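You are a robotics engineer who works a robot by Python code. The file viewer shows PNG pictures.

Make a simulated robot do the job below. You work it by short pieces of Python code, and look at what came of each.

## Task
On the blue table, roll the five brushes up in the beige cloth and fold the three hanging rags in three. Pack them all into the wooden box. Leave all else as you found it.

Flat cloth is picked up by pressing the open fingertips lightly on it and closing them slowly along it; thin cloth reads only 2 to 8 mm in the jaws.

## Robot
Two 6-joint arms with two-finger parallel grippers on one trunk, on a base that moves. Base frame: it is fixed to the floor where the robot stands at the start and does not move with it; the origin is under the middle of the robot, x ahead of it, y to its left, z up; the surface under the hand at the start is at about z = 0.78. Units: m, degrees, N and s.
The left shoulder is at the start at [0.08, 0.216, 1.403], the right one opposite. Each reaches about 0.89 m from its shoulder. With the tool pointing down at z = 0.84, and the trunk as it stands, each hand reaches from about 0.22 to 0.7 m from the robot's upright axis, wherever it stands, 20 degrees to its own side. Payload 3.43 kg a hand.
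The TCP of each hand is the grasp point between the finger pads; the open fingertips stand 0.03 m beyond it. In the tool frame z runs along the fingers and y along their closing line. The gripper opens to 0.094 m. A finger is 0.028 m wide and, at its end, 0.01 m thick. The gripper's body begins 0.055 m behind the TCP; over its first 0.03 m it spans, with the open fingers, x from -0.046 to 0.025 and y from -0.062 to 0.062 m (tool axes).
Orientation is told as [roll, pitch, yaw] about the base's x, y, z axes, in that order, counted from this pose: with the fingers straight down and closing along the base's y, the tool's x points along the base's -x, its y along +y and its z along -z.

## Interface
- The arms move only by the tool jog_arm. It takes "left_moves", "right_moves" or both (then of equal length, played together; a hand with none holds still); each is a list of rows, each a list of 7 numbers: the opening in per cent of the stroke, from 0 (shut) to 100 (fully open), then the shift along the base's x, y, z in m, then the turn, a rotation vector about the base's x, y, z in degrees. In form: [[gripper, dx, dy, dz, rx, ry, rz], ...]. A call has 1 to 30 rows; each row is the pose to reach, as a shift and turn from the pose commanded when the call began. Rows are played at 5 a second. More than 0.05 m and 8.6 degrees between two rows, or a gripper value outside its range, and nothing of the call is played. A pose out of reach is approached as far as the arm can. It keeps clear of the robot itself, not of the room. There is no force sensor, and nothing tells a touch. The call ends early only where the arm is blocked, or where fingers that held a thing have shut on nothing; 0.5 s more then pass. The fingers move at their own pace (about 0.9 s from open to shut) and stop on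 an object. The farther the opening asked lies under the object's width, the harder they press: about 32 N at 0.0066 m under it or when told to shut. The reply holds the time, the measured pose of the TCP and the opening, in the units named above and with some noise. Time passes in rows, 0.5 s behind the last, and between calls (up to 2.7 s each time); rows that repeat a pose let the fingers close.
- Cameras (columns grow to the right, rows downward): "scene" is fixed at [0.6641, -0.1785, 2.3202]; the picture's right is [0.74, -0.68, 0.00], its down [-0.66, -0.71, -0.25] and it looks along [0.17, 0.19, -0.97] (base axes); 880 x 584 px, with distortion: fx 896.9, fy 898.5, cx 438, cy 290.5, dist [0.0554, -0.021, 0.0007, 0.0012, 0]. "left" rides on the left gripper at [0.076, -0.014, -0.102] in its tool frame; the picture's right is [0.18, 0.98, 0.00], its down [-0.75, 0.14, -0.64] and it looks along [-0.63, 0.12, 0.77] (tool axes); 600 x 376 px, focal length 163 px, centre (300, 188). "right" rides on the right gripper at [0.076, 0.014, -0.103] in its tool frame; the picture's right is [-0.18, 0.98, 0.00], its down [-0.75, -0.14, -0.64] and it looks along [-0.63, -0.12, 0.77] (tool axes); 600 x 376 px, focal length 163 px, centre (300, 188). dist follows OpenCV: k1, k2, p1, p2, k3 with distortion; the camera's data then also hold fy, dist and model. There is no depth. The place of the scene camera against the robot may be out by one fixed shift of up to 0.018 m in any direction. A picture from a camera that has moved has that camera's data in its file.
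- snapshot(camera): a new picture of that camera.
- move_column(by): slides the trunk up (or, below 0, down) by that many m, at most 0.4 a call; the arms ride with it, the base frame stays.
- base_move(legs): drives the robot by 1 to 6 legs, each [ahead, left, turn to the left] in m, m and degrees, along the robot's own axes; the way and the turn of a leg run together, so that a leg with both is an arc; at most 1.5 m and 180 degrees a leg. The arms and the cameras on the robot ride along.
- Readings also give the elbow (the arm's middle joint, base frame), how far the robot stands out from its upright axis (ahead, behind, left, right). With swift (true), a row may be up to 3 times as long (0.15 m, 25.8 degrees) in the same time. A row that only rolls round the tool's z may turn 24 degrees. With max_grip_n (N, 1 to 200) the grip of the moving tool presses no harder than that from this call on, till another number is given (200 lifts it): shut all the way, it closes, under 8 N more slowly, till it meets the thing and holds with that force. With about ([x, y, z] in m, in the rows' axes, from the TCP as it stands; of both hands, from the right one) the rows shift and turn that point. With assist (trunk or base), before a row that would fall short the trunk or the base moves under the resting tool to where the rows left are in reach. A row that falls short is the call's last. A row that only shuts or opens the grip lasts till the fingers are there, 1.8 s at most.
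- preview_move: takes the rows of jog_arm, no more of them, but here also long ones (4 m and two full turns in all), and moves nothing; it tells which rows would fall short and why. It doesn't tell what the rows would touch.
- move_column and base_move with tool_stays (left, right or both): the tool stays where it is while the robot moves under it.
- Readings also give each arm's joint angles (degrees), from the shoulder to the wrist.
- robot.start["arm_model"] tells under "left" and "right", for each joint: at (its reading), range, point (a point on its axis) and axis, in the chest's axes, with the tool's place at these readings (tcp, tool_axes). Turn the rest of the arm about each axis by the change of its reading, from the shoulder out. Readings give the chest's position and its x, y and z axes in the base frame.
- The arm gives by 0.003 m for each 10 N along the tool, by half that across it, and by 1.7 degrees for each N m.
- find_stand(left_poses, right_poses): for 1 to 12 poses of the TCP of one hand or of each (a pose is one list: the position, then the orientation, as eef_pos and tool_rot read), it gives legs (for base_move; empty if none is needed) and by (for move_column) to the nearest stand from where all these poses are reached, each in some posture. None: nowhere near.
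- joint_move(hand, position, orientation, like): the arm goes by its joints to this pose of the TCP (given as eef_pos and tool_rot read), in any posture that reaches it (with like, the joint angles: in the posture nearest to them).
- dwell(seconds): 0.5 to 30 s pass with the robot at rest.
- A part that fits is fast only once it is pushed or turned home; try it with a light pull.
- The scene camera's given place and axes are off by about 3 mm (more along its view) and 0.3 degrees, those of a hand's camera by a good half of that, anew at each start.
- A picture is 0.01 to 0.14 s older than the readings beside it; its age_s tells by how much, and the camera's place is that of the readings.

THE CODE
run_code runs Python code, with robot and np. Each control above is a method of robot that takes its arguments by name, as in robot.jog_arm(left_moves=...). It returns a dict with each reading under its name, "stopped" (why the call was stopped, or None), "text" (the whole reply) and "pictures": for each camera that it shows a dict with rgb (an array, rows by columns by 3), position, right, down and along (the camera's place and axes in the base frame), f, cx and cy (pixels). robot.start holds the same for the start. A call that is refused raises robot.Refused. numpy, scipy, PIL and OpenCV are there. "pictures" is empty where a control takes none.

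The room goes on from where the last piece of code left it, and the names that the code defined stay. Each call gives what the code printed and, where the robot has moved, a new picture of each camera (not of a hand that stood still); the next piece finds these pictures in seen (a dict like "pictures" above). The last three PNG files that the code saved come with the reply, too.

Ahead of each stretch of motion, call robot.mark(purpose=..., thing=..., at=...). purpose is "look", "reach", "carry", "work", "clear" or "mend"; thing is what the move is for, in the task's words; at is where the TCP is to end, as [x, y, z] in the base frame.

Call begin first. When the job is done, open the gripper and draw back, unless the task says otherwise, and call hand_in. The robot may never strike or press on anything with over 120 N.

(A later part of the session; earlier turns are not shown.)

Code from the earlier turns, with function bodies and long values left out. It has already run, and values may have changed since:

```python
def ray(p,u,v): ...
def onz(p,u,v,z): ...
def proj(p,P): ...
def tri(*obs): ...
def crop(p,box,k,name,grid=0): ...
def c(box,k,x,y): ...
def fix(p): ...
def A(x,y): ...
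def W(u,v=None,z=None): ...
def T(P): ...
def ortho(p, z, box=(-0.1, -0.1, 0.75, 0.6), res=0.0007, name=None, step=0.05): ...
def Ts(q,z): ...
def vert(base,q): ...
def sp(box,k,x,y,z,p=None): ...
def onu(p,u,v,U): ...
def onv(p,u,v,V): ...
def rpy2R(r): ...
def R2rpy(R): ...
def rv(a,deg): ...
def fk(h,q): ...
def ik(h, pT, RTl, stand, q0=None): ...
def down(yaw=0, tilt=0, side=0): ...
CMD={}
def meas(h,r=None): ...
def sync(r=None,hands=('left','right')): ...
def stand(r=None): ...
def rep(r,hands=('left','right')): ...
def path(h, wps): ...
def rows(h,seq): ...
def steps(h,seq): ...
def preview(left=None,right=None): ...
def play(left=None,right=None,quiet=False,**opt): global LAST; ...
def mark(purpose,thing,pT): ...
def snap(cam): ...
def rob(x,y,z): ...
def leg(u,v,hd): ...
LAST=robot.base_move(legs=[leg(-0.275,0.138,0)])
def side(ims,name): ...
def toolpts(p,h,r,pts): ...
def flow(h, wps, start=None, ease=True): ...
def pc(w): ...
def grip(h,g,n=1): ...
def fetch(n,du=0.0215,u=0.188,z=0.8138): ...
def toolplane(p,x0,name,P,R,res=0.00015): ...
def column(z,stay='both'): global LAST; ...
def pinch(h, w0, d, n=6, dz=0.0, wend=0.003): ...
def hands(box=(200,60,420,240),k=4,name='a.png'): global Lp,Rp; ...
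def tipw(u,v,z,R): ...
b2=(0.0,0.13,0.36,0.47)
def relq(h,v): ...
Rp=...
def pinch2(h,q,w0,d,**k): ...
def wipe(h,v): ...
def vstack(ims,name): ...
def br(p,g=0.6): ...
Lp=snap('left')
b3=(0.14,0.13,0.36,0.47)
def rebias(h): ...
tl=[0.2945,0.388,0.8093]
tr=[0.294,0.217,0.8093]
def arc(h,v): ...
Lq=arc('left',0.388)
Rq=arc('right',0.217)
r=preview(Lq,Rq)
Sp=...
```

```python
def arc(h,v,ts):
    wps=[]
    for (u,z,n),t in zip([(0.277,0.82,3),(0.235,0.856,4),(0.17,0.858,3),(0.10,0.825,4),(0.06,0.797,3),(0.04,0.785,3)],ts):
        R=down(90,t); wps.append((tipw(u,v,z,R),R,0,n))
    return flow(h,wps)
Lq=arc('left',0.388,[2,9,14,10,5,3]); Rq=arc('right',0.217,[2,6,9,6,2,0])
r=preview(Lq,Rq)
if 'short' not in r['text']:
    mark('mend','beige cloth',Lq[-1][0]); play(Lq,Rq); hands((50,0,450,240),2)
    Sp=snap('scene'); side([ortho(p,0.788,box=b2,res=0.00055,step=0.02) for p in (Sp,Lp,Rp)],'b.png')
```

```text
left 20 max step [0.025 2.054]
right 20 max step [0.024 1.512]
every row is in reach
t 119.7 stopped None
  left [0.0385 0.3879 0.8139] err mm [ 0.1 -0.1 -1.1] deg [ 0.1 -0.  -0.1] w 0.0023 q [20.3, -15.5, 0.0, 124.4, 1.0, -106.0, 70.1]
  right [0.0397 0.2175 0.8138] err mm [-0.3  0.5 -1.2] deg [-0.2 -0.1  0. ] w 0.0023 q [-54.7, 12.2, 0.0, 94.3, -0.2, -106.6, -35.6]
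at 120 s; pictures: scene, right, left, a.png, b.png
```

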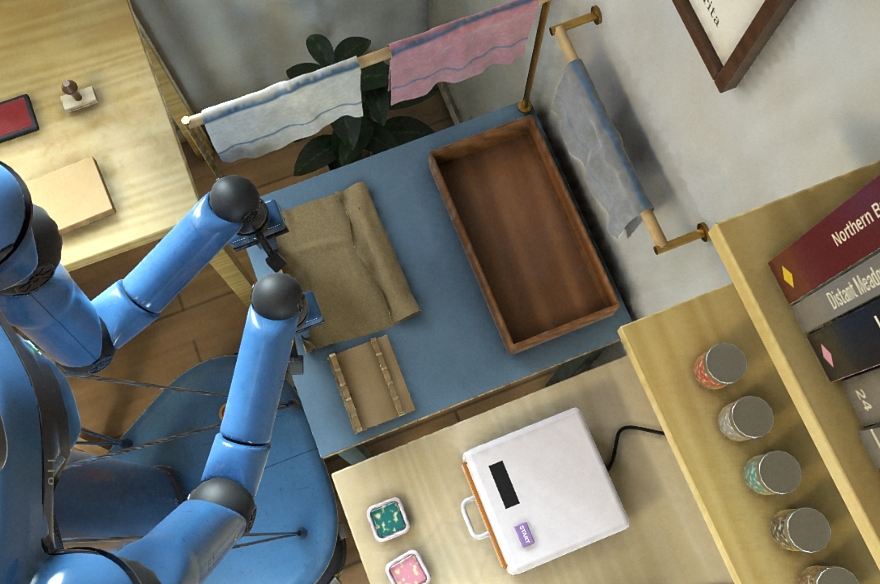

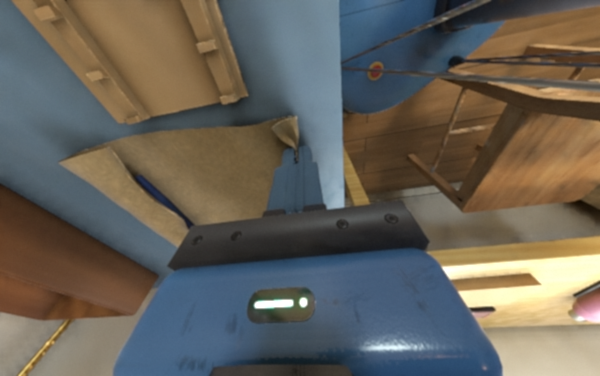

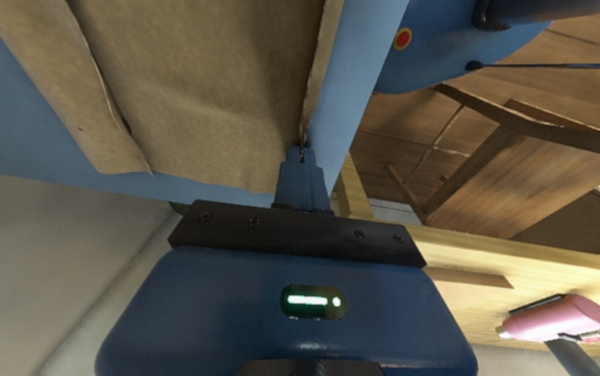

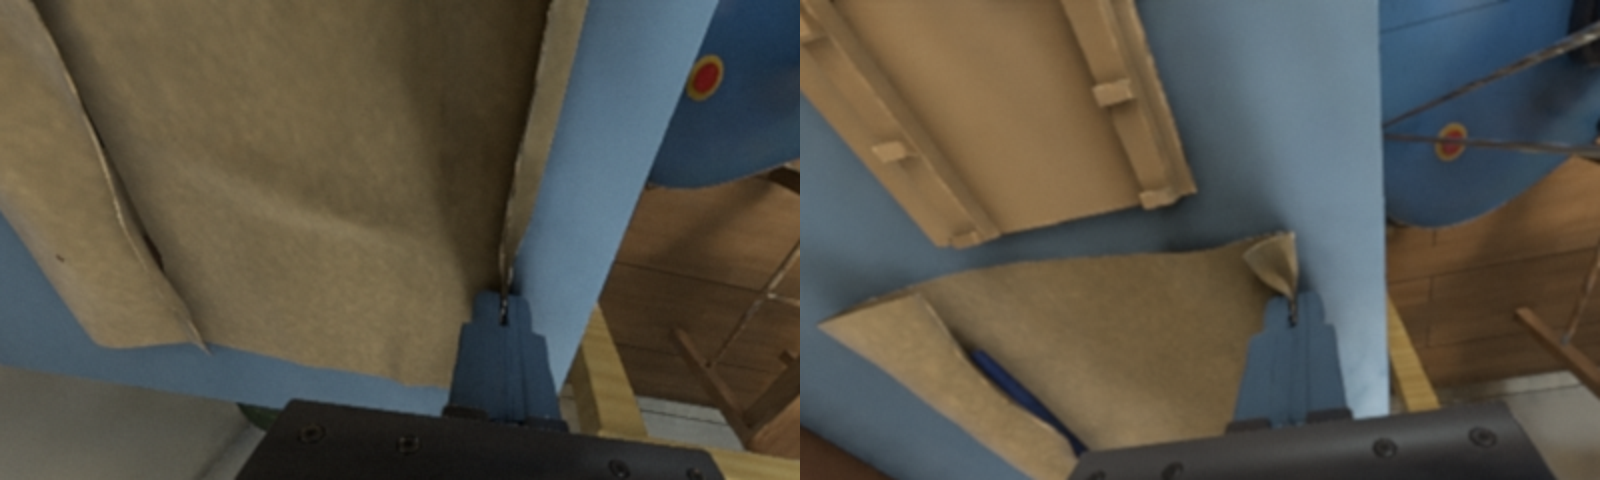

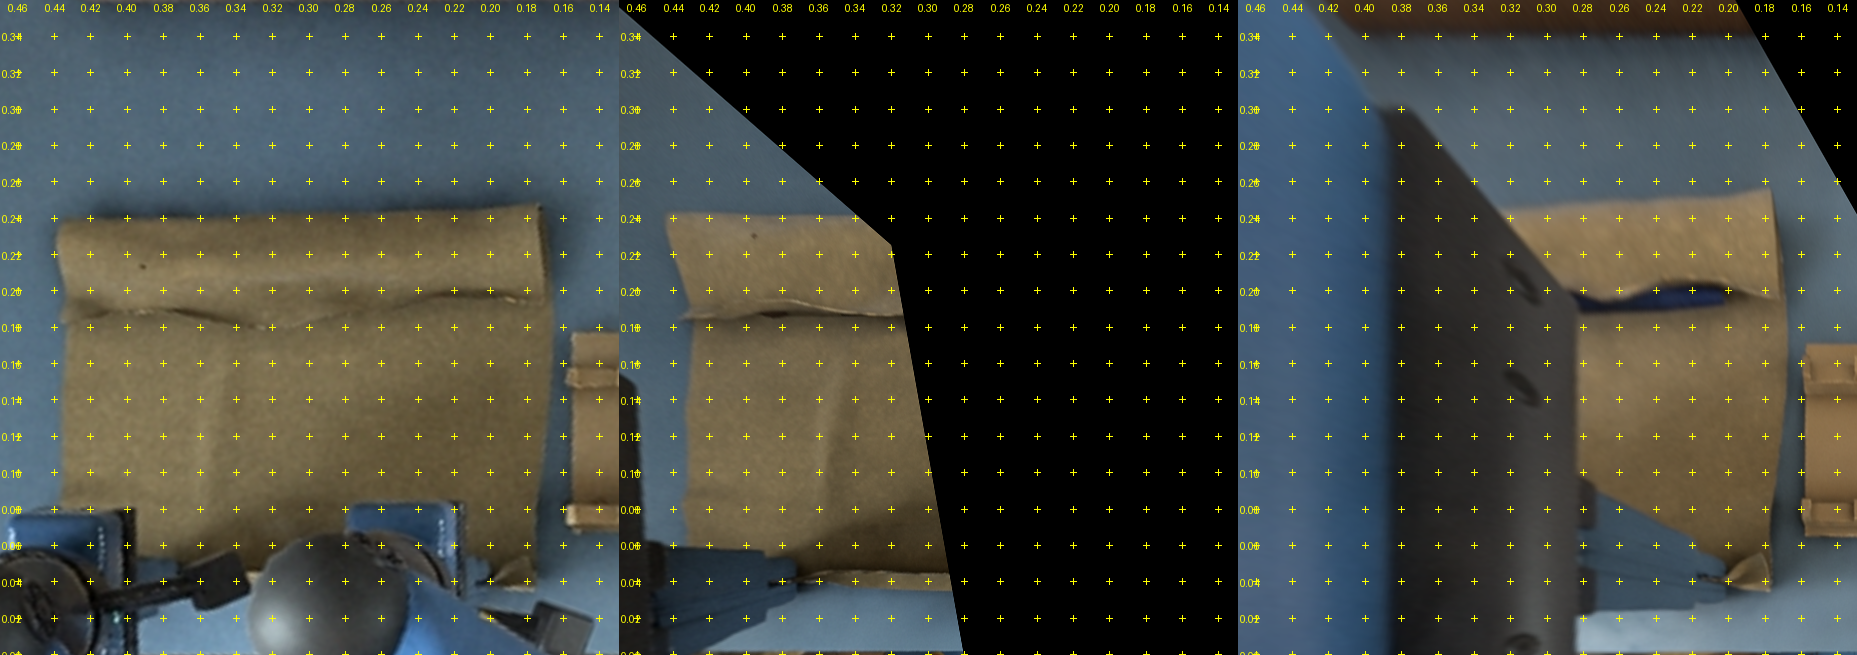

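```python
pR,RR=CMD['right']
tg=[0.2105,0.30,0.8145]
mark('mend','brushes',tg)
q=[(pR,RR,pc(0.009))]
q+=flow('right',[(pR+[0,0,0.024],RR,pc(0.012),3),([0.13,0.24,0.846],down(90),pc(0.05),4),([0.2105,0.298,0.846],down(90),pc(0.072),4),(tg,None,None,5)],start=q[-1])
ws=[0.066,0.06,0.054,0.049,0.044,0.039,0.034,0.034,0.034,0.034]
us=[0.2105,0.2115,0.213,0.216,0.2185,0.221,0.223,0.2245,0.225,0.225]
q+=[(np.array([u,0.30,0.8145]),down(90),pc(w)) for u,w in zip(us,ws)]
r=preview(None,q)
if 'short' not in r['text']:
    play(None,q,max_grip_n=8); hands((50,0,450,240),2)
    Sp=snap('scene'); side([ortho(p,0.788,box=b2,res=0.00055,step=0.02) for p in (Sp,Lp,Rp)],'b.png')
```

```text
right 27 max step [0.033 0.   ]
every row is in reach
t 127.3 stopped stopped in row 27 (right hand): the held thing left the tool; the commanded pose is now the measured one
  right [0.2246 0.3002 0.8135] err mm [-0.4  0.2 -1. ] deg [-0.1 -0.   0.1] w 0.0328 q [-45.0, 51.2, 0.0, 28.5, -0.1, -79.7, -45.3]
t: 127.3
left_eef_pos: [0.7834, 0.3876, 0.814]
left_tool_rot: [-3.0, -0.1, 68.7]
left_gripper_width: 0.0023
left_joint angles: [20.3, -15.5, 0.0, 124.4, 1.0, -106.0, 70.2]
left_elbow: [0.461, 0.397, 0.951]
right_eef_pos: [0.925, 0.2387, 0.8135]
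right_tool_rot: [0.0, 0.1, 68.9]
right_gripper_width: 0.0328
right_joint angles: [-45.0, 51.2, 0.0, 28.5, -0.1, -79.7, -45.3]
right_elbow: [0.645, 0.117, 1.112]
right joints allow a turn about the tool's z of: [210.0, -120.0]
trunk travel left (down, up): [-0.642, 0.198]
robot x, y, heading: [0.3677, 0.2234, -21.7]
stands out: [0.57, 0.38, 0.35, 0.34]
chest position: [0.3691, 0.2247, 1.3104]
chest axes: [[0.931, -0.3651, -0.0001], [0.3651, 0.931, -0.0001], [0.0001, 0.0001, 1.0]]
stopped in row 27 (right hand): the held thing left the tool; the commanded pose is now the measured one
Traceback (most recent call last):
  File "code41", line 12, in <module>
    play(None,q,max_grip_n=8); hands((50,0,450,240),2)
    ~~~~^^^^^^^^^^^^^^^^^^^^^
  File "code10", line 46, in play
    if r['stopped']: print(r['text']); raise RuntimeError('stopped')
                                       ^^^^^^^^^^^^^^^^^^^^^^^^^^^^^
RuntimeError: stopped
at 127 s; pictures: scene, right
```

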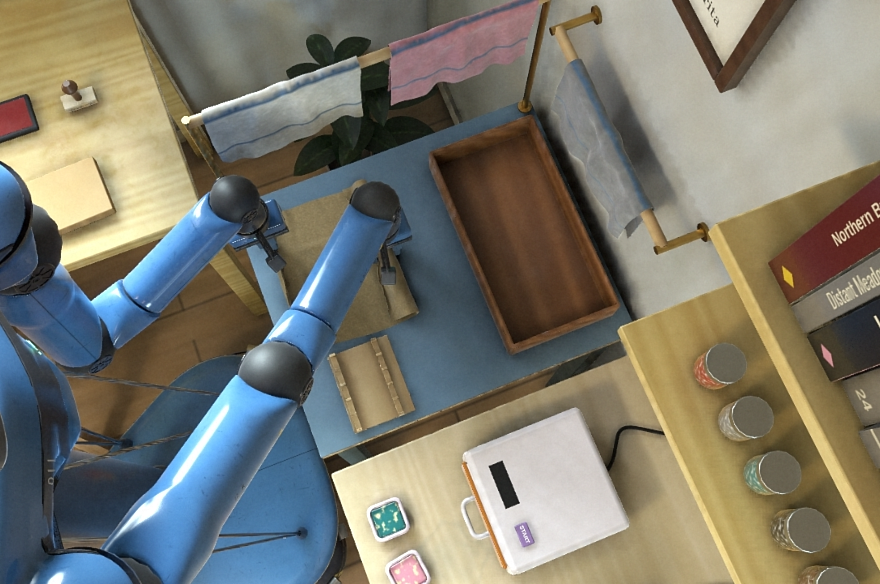

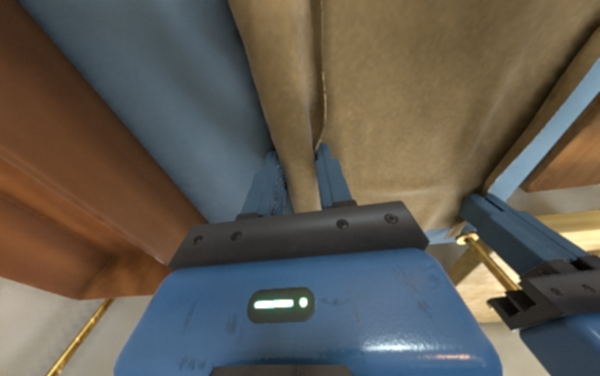

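```python
CMD['right']=meas('right'); 
hands((0,0,450,240),2)
Sp=snap('scene'); side([ortho(p,0.79,box=b2,res=0.00055,step=0.02) for p in (Sp,Lp,Rp)],'b.png')
crop(br(Rp,0.8),(200,0,400,220),5,'c.png')
```

```text
at 128 s; pictures: a.png, b.png, c.png
```

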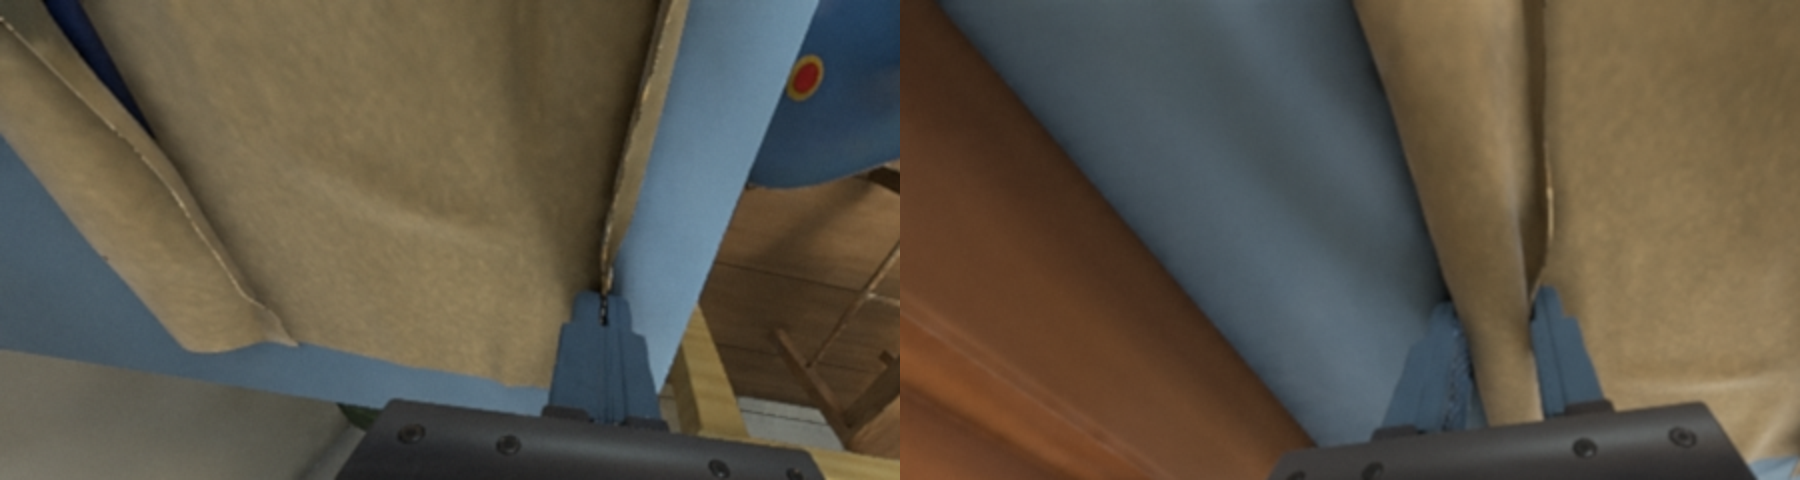

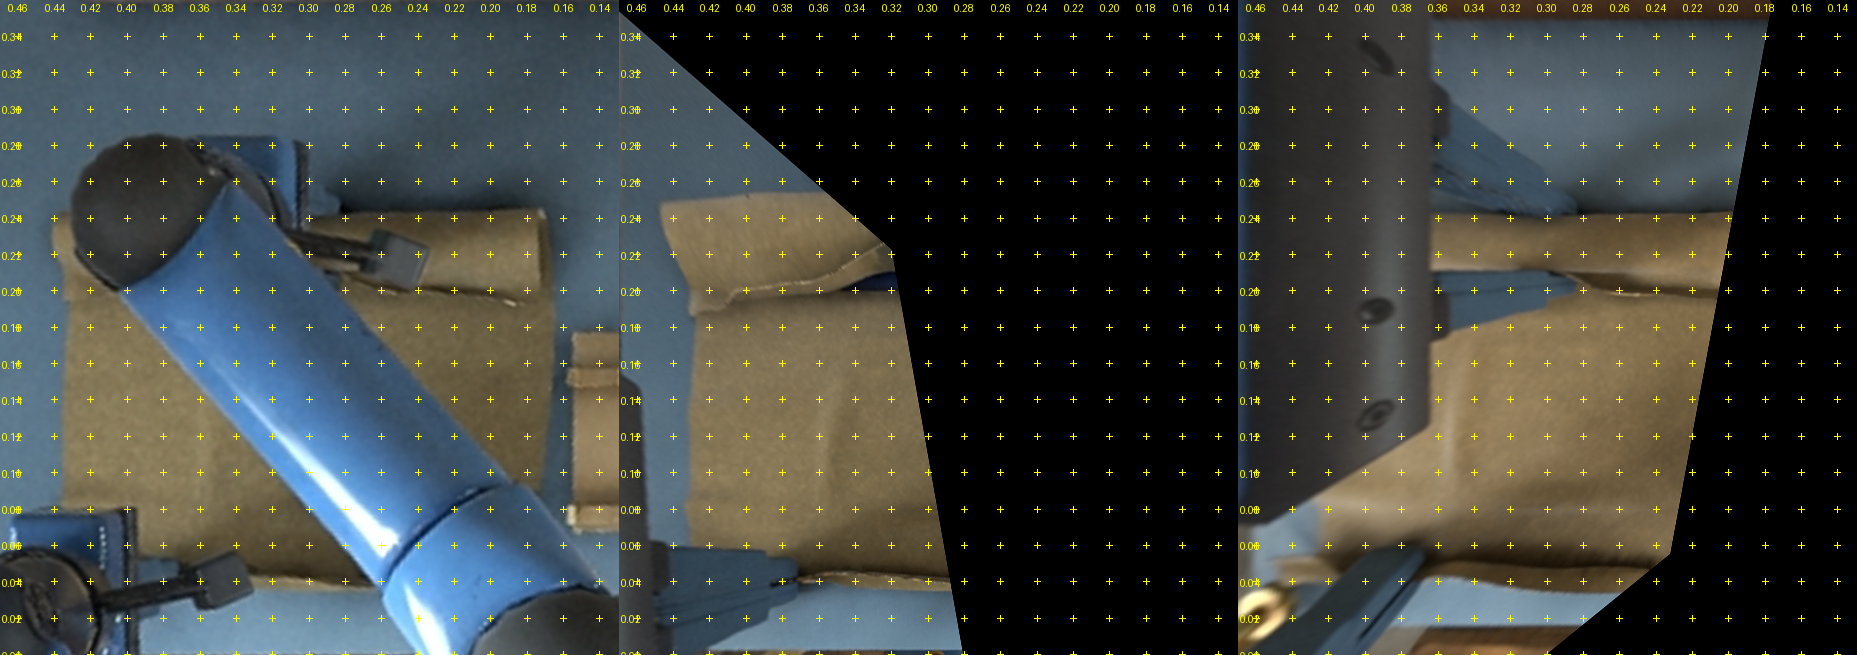

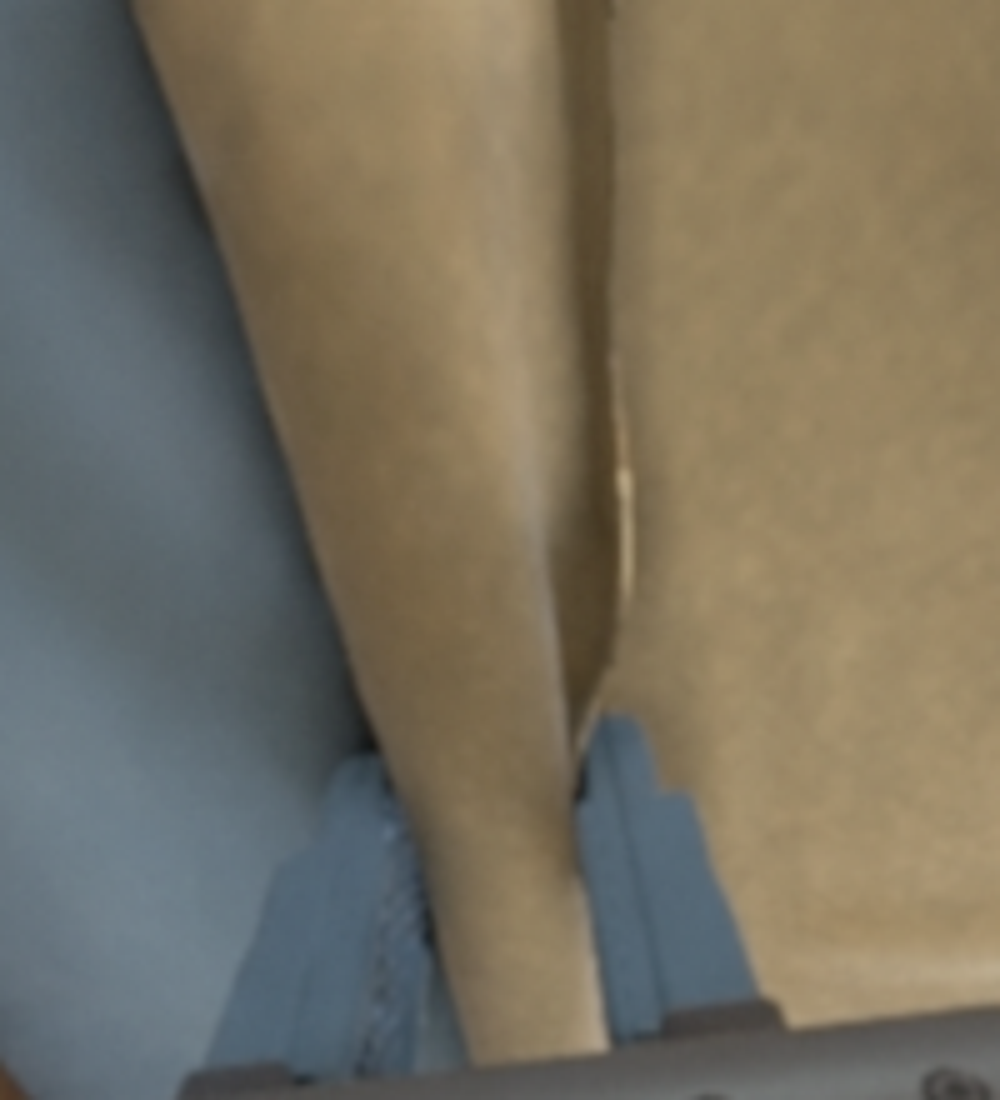

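```python
p,R=CMD['right']
tg=[0.044,0.217,0.832]
mark('reach','beige cloth',tg)
q=[(p+[-0.001,0,0.001],R,pc(0.040)),(p+[-0.003,0,0.001],R,pc(0.047)),(p+[-0.004,0,0.002],R,pc(0.047))]
q+=flow('right',[(p+[-0.005,0,0.04],down(90),pc(0.047),4),([0.13,0.24,0.85],down(90),pc(0.035),4),(tg,None,pc(0.0245),5)],start=q[-1])
play(None,q,max_grip_n=15); hands((50,0,450,240),2)
Sp=snap('scene'); side([ortho(p,0.785,box=b2,res=0.00055,step=0.02) for p in (Sp,Lp,Rp)],'b.png')
```

```text
t 131.9 stopped None
  right [0.0437 0.2168 0.832 ] err mm [-0.3 -0.2  0. ] deg [0.1 0.1 0. ] w 0.0238 q [-54.0, 13.0, 0.0, 96.6, 0.1, -109.5, -36.2]
at 132 s; pictures: scene, right, a.png, b.png
```

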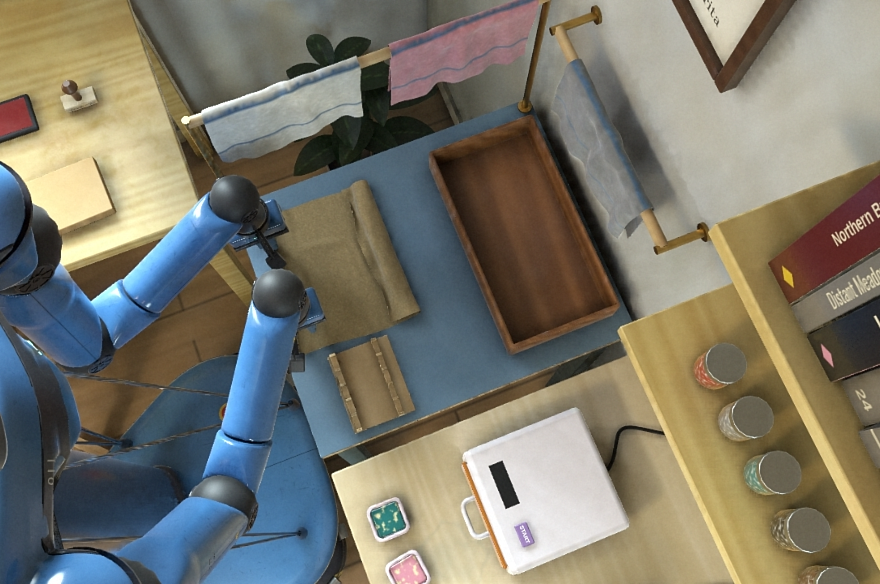

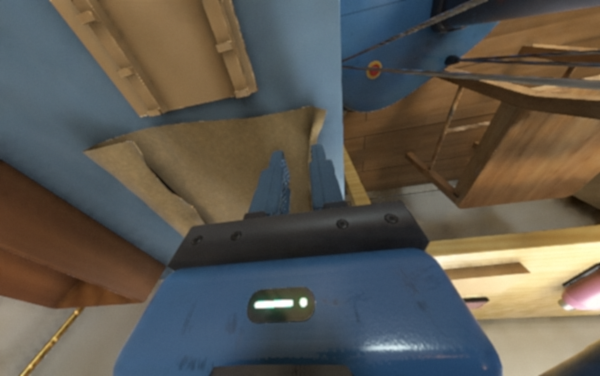

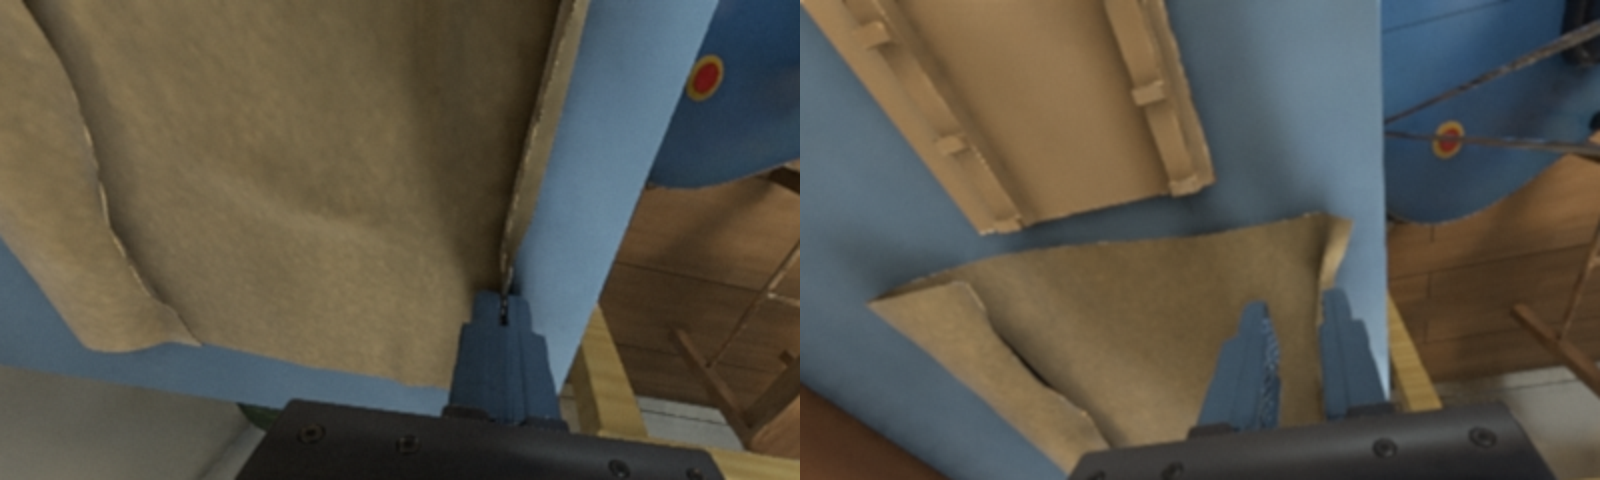

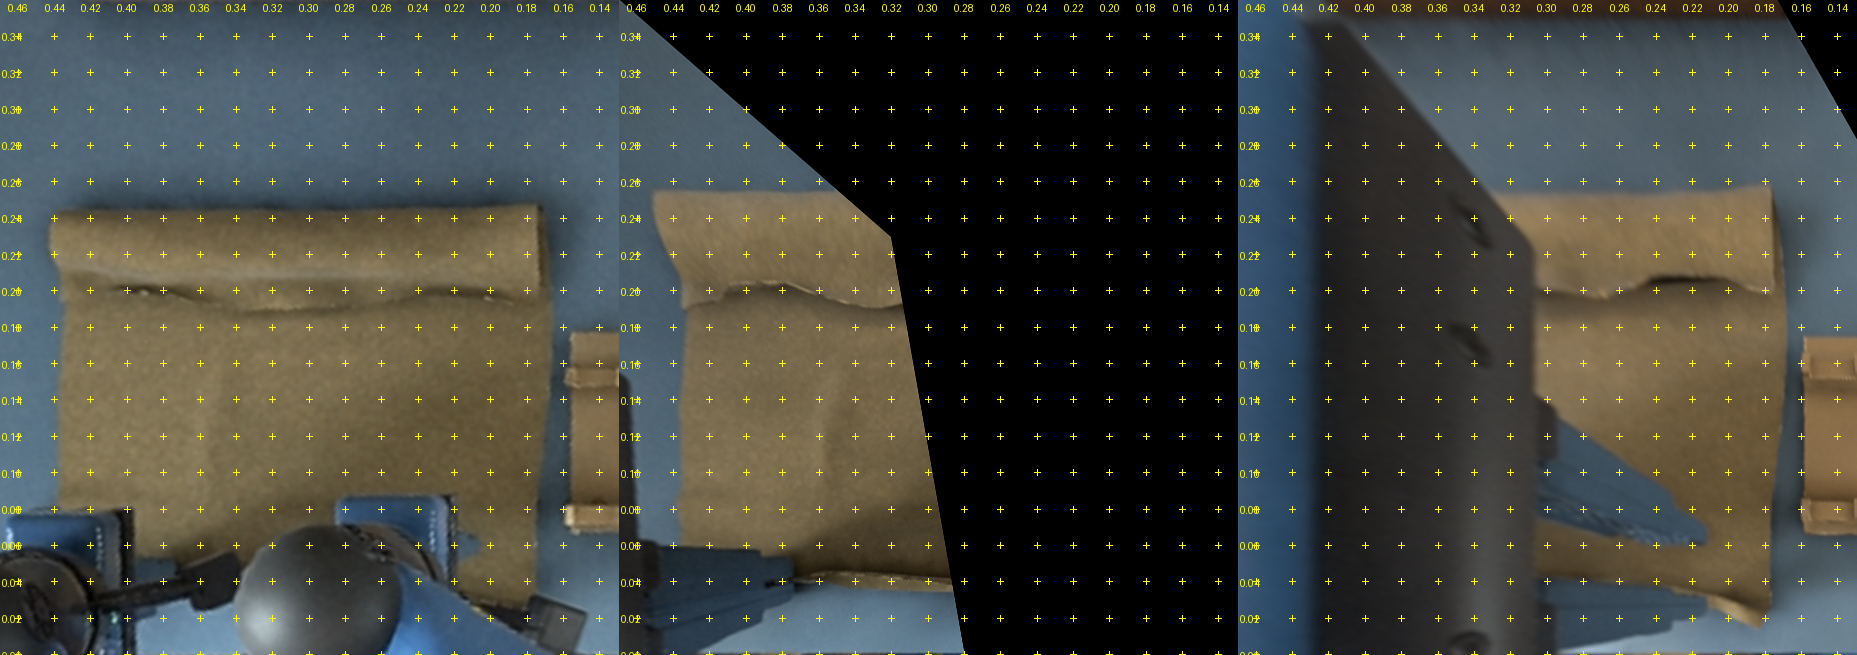

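```python
tr=[0.0305,0.217,0.8093]
mark('reach','beige cloth',tr)
Rq=flow('right',[([0.031,0.217,0.826],down(90),pc(0.0245),2),(tr,None,None,3)])
Rq=pinch2('right',Rq,0.0245,[1,0,0])
r=preview(None,Rq)
if 'short' not in r['text']:
    play(None,Rq)
    assert LAST['right_gripper_width']>0.0005
    def arc(h,v,ts):
        wps=[]
        for (u,z,n),t in zip([(0.065,0.815,3),(0.135,0.862,4),(0.22,0.885,4),(0.30,0.875,4),(0.336,0.845,4)],ts):
            R=down(90,t); wps.append((tipw(u,v,z,R),R,0,n))
        return flow(h,wps)
    Lq=arc('left',0.388,[7,15,20,20,20]); Rq=arc('right',0.217,[3,9,15,20,20])
    r=preview(Lq,Rq)
    if 'short' not in r['text']:
        mark('work','beige cloth',Lq[-1][0]); play(Lq,Rq); hands((50,0,450,240),2)
        Sp=snap('scene'); side([ortho(p,0.792,box=b2,res=0.00055,step=0.02) for p in (Sp,Lp,Rp)],'b.png')
```

```text
right 13 max step [0.008 0.   ]
every row is in reach
t 135.0 stopped None
  right [0.04   0.2176 0.8111] err mm [-1.2  0.6  1.8] deg [ 0.1 -0.1 -0. ] w 0.0062 q [-54.5, 12.1, 0.0, 93.9, 0.0, -106.0, -35.7]
left 19 max step [0.022 2.17 ]
right 19 max step [0.022 1.634]
every row is in reach
t 139.4 stopped None
  left [0.3258 0.388  0.8724] err mm [ 0.  -0.  -0.8] deg [-0.  -0.2  0. ] w 0.0023 q [10.8, 20.5, 0.0, 90.8, 3.6, -91.4, 80.2]
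  right [0.3257 0.2175 0.8731] err mm [-0.1  0.5 -0.1] deg [-0.1 -0.2 -0.1] w 0.0059 q [-37.0, 39.9, 0.0, 58.5, -12.2, -82.3, -53.2]
at 139 s; pictures: scene, right, left, a.png, b.png
```

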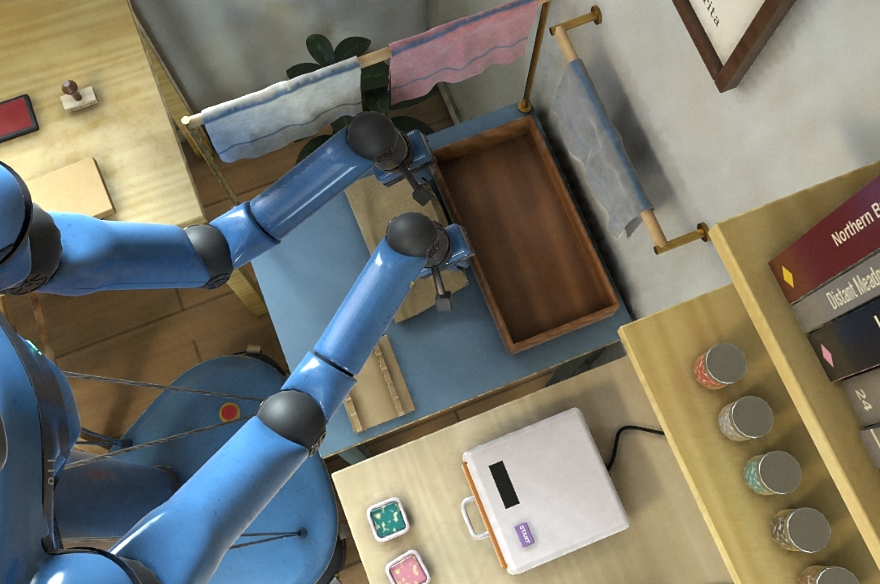

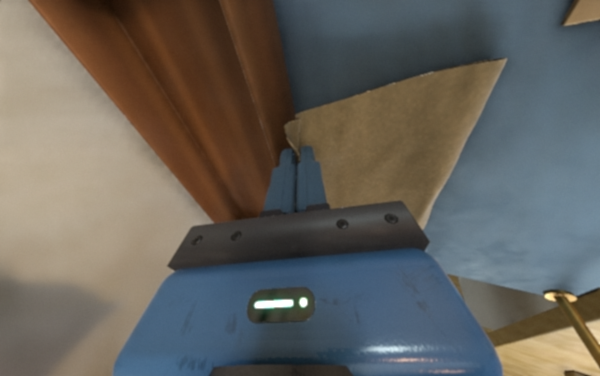

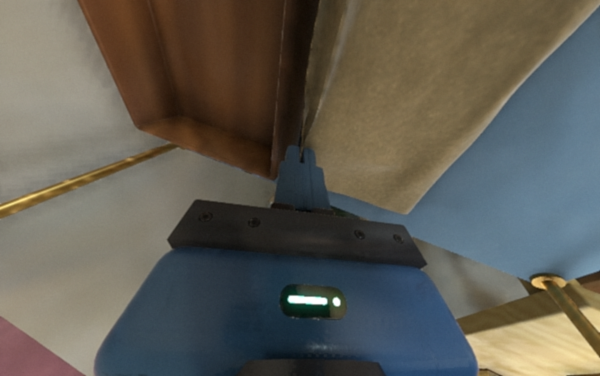

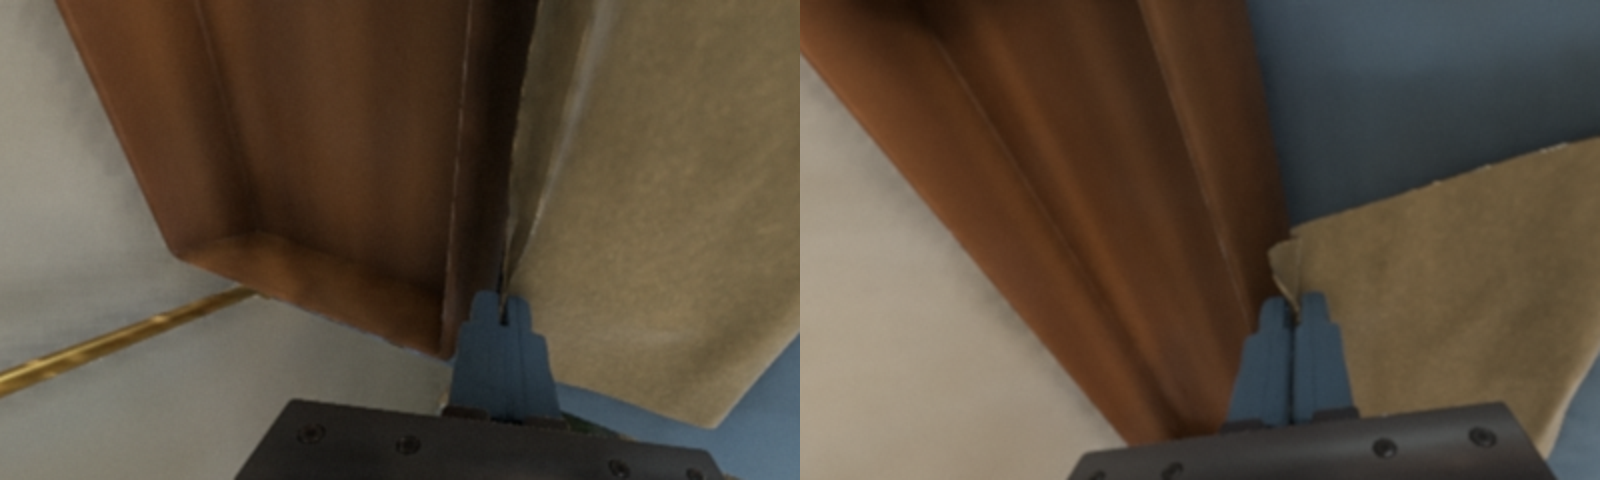

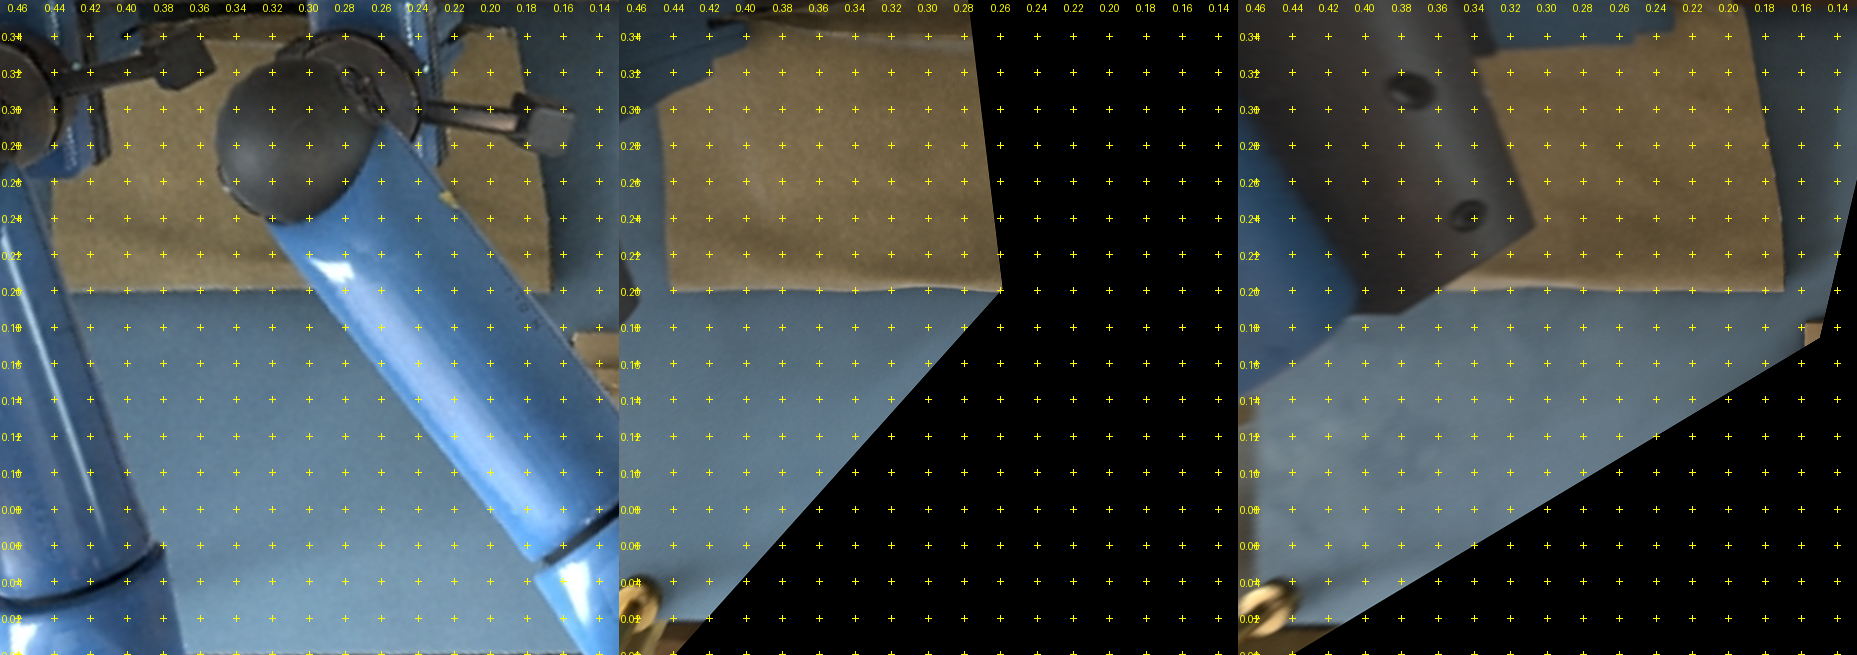

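```python
R=down(90,20)
def lay(h,v):
    q=flow(h,[(tipw(0.341,v,0.836,R),R,0,2),(tipw(0.334,v,0.805,R),R,0,3),(tipw(0.326,v,0.789,R),R,0,2)])
    q+=[(tipw(0.327,v,0.79,R),R,pc(0.014)),(tipw(0.329,v,0.79,R),R,pc(0.014))]
    return q
Lq=lay('left',0.388);Rq=lay('right',0.217)
RL=down(90,0,12)
Lq+=flow('left',[(tipw(0.331,0.388,0.80,R),R,pc(0.014),2),(tipw(0.322,0.39,0.825,R),R,pc(0.02),2),([0.26,0.42,0.862],down(90,6,8),pc(0.045),4),(tipw(0.2235,0.434,0.822,RL),RL,pc(0.058),5)],start=Lq[-1])
Rq+=flow('right',[(tipw(0.331,0.217,0.80,R),R,pc(0.014),2),(tipw(0.322,0.215,0.825,R),R,pc(0.02),2),([0.26,0.185,0.862],down(90,6),pc(0.045),4),([0.2245,0.173,0.852],down(90),pc(0.058),5)],start=Rq[-1])
r=preview(Lq,Rq)
if 'short' not in r['text']:
    mark('work','beige cloth',Lq[-1][0]); play(Lq,Rq); hands((150,40,450,240),3)
    Sp=snap('scene'); side([ortho(p,0.792,box=b2,res=0.00055,step=0.02) for p in (Sp,Lp,Rp)],'b.png')
```

```text
left 22 max step [0.018 5.405]
right 22 max step [0.018 4.699]
every row is in reach
t 144.3 stopped None
  left [0.2238 0.4274 0.8505] err mm [ 0.3 -0.4 -0.8] deg [-0.1 -0.2 -0.1] w 0.0573 q [11.2, 15.0, 0.0, 96.3, -12.3, -108.5, 74.7]
  right [0.2238 0.1726 0.8515] err mm [-0.7 -0.4 -0.5] deg [ 0.1 -0.1 -0. ] w 0.0577 q [-35.1, 29.6, 0.0, 74.8, 0.1, -104.3, -55.1]
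at 144 s; pictures: scene, right, left, a.png, b.png
```

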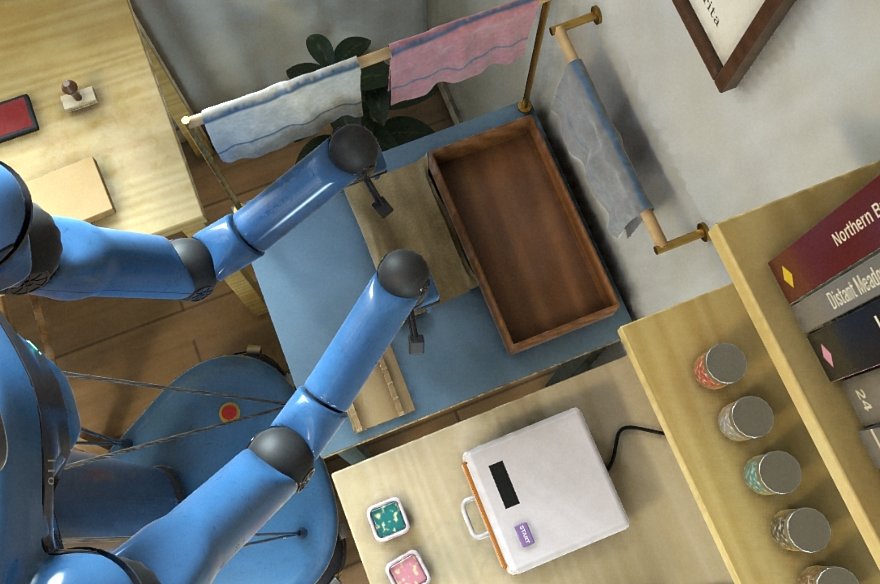

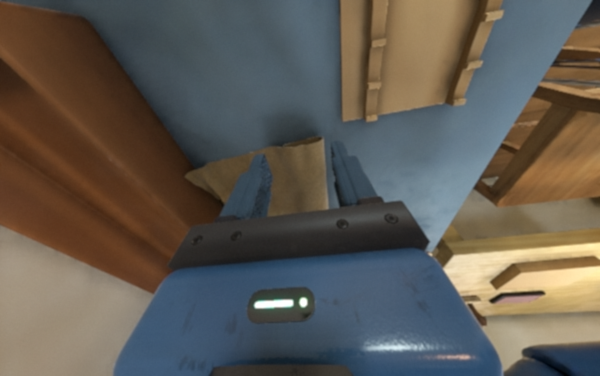

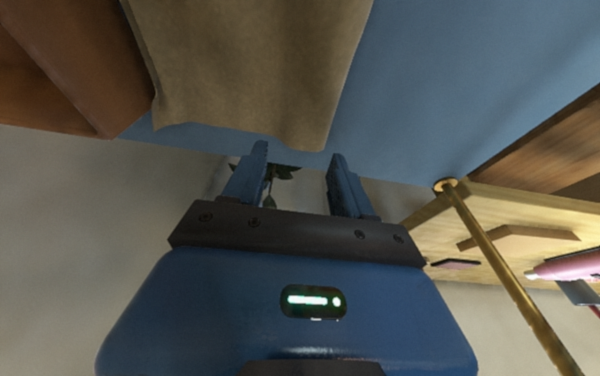

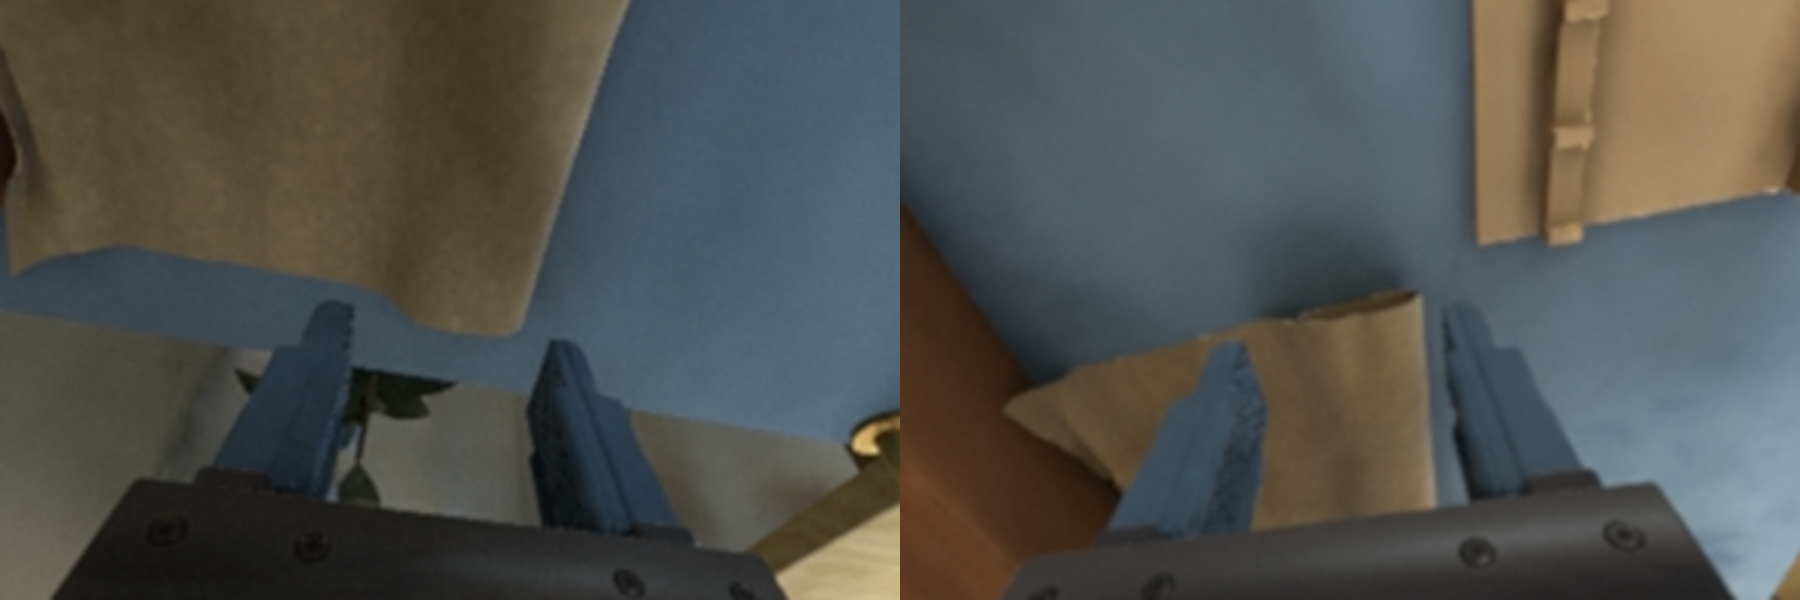

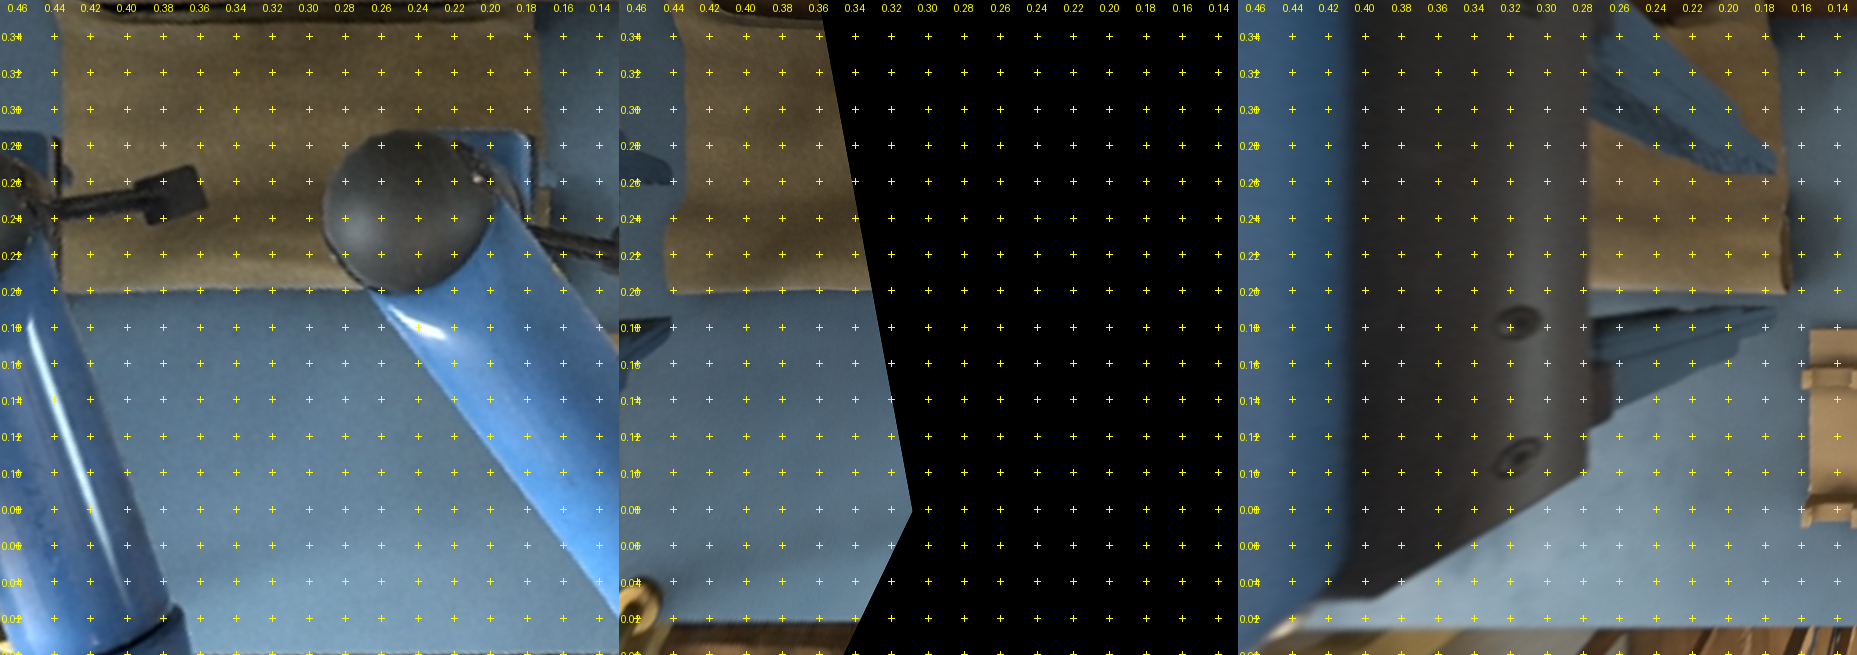

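```python
tl=tipw(0.2235,0.432,0.7825,RL); tr=[0.2245,0.175,0.8098]
mark('reach','rolled cloth',tl)
Lq=flow('left',[(tl,RL,pc(0.058),6)]);Rq=flow('right',[(tr,None,pc(0.058),6)])
for q in (Lq,Rq): q+=[(q[-1][0],q[-1][1],pc(w)) for w in (0.05,0.042,0.034,0.026,0.018,0.01,0,0,0)]
play(Lq,Rq,max_grip_n=18); hands((150,40,450,240),3)
Sp=snap('scene'); side([ortho(p,0.792,box=b2,res=0.00055,step=0.02) for p in (Sp,Lp,Rp)],'b.png')
```

```text
t 150.2 stopped None
  left [0.224  0.4251 0.813 ] err mm [ 0.5 -0.7  1.2] deg [-0.  -0.3 -0.2] w 0.0059 q [10.9, 13.8, 0.0, 91.2, -12.0, -102.1, 76.4]
  right [0.2242 0.1751 0.8112] err mm [-0.3  0.1  1.4] deg [ 0.1 -0.1 -0. ] w 0.0062 q [-35.3, 29.5, 0.0, 67.7, 0.0, -97.1, -54.9]
at 151 s; pictures: scene, right, left, a.png, b.png
```

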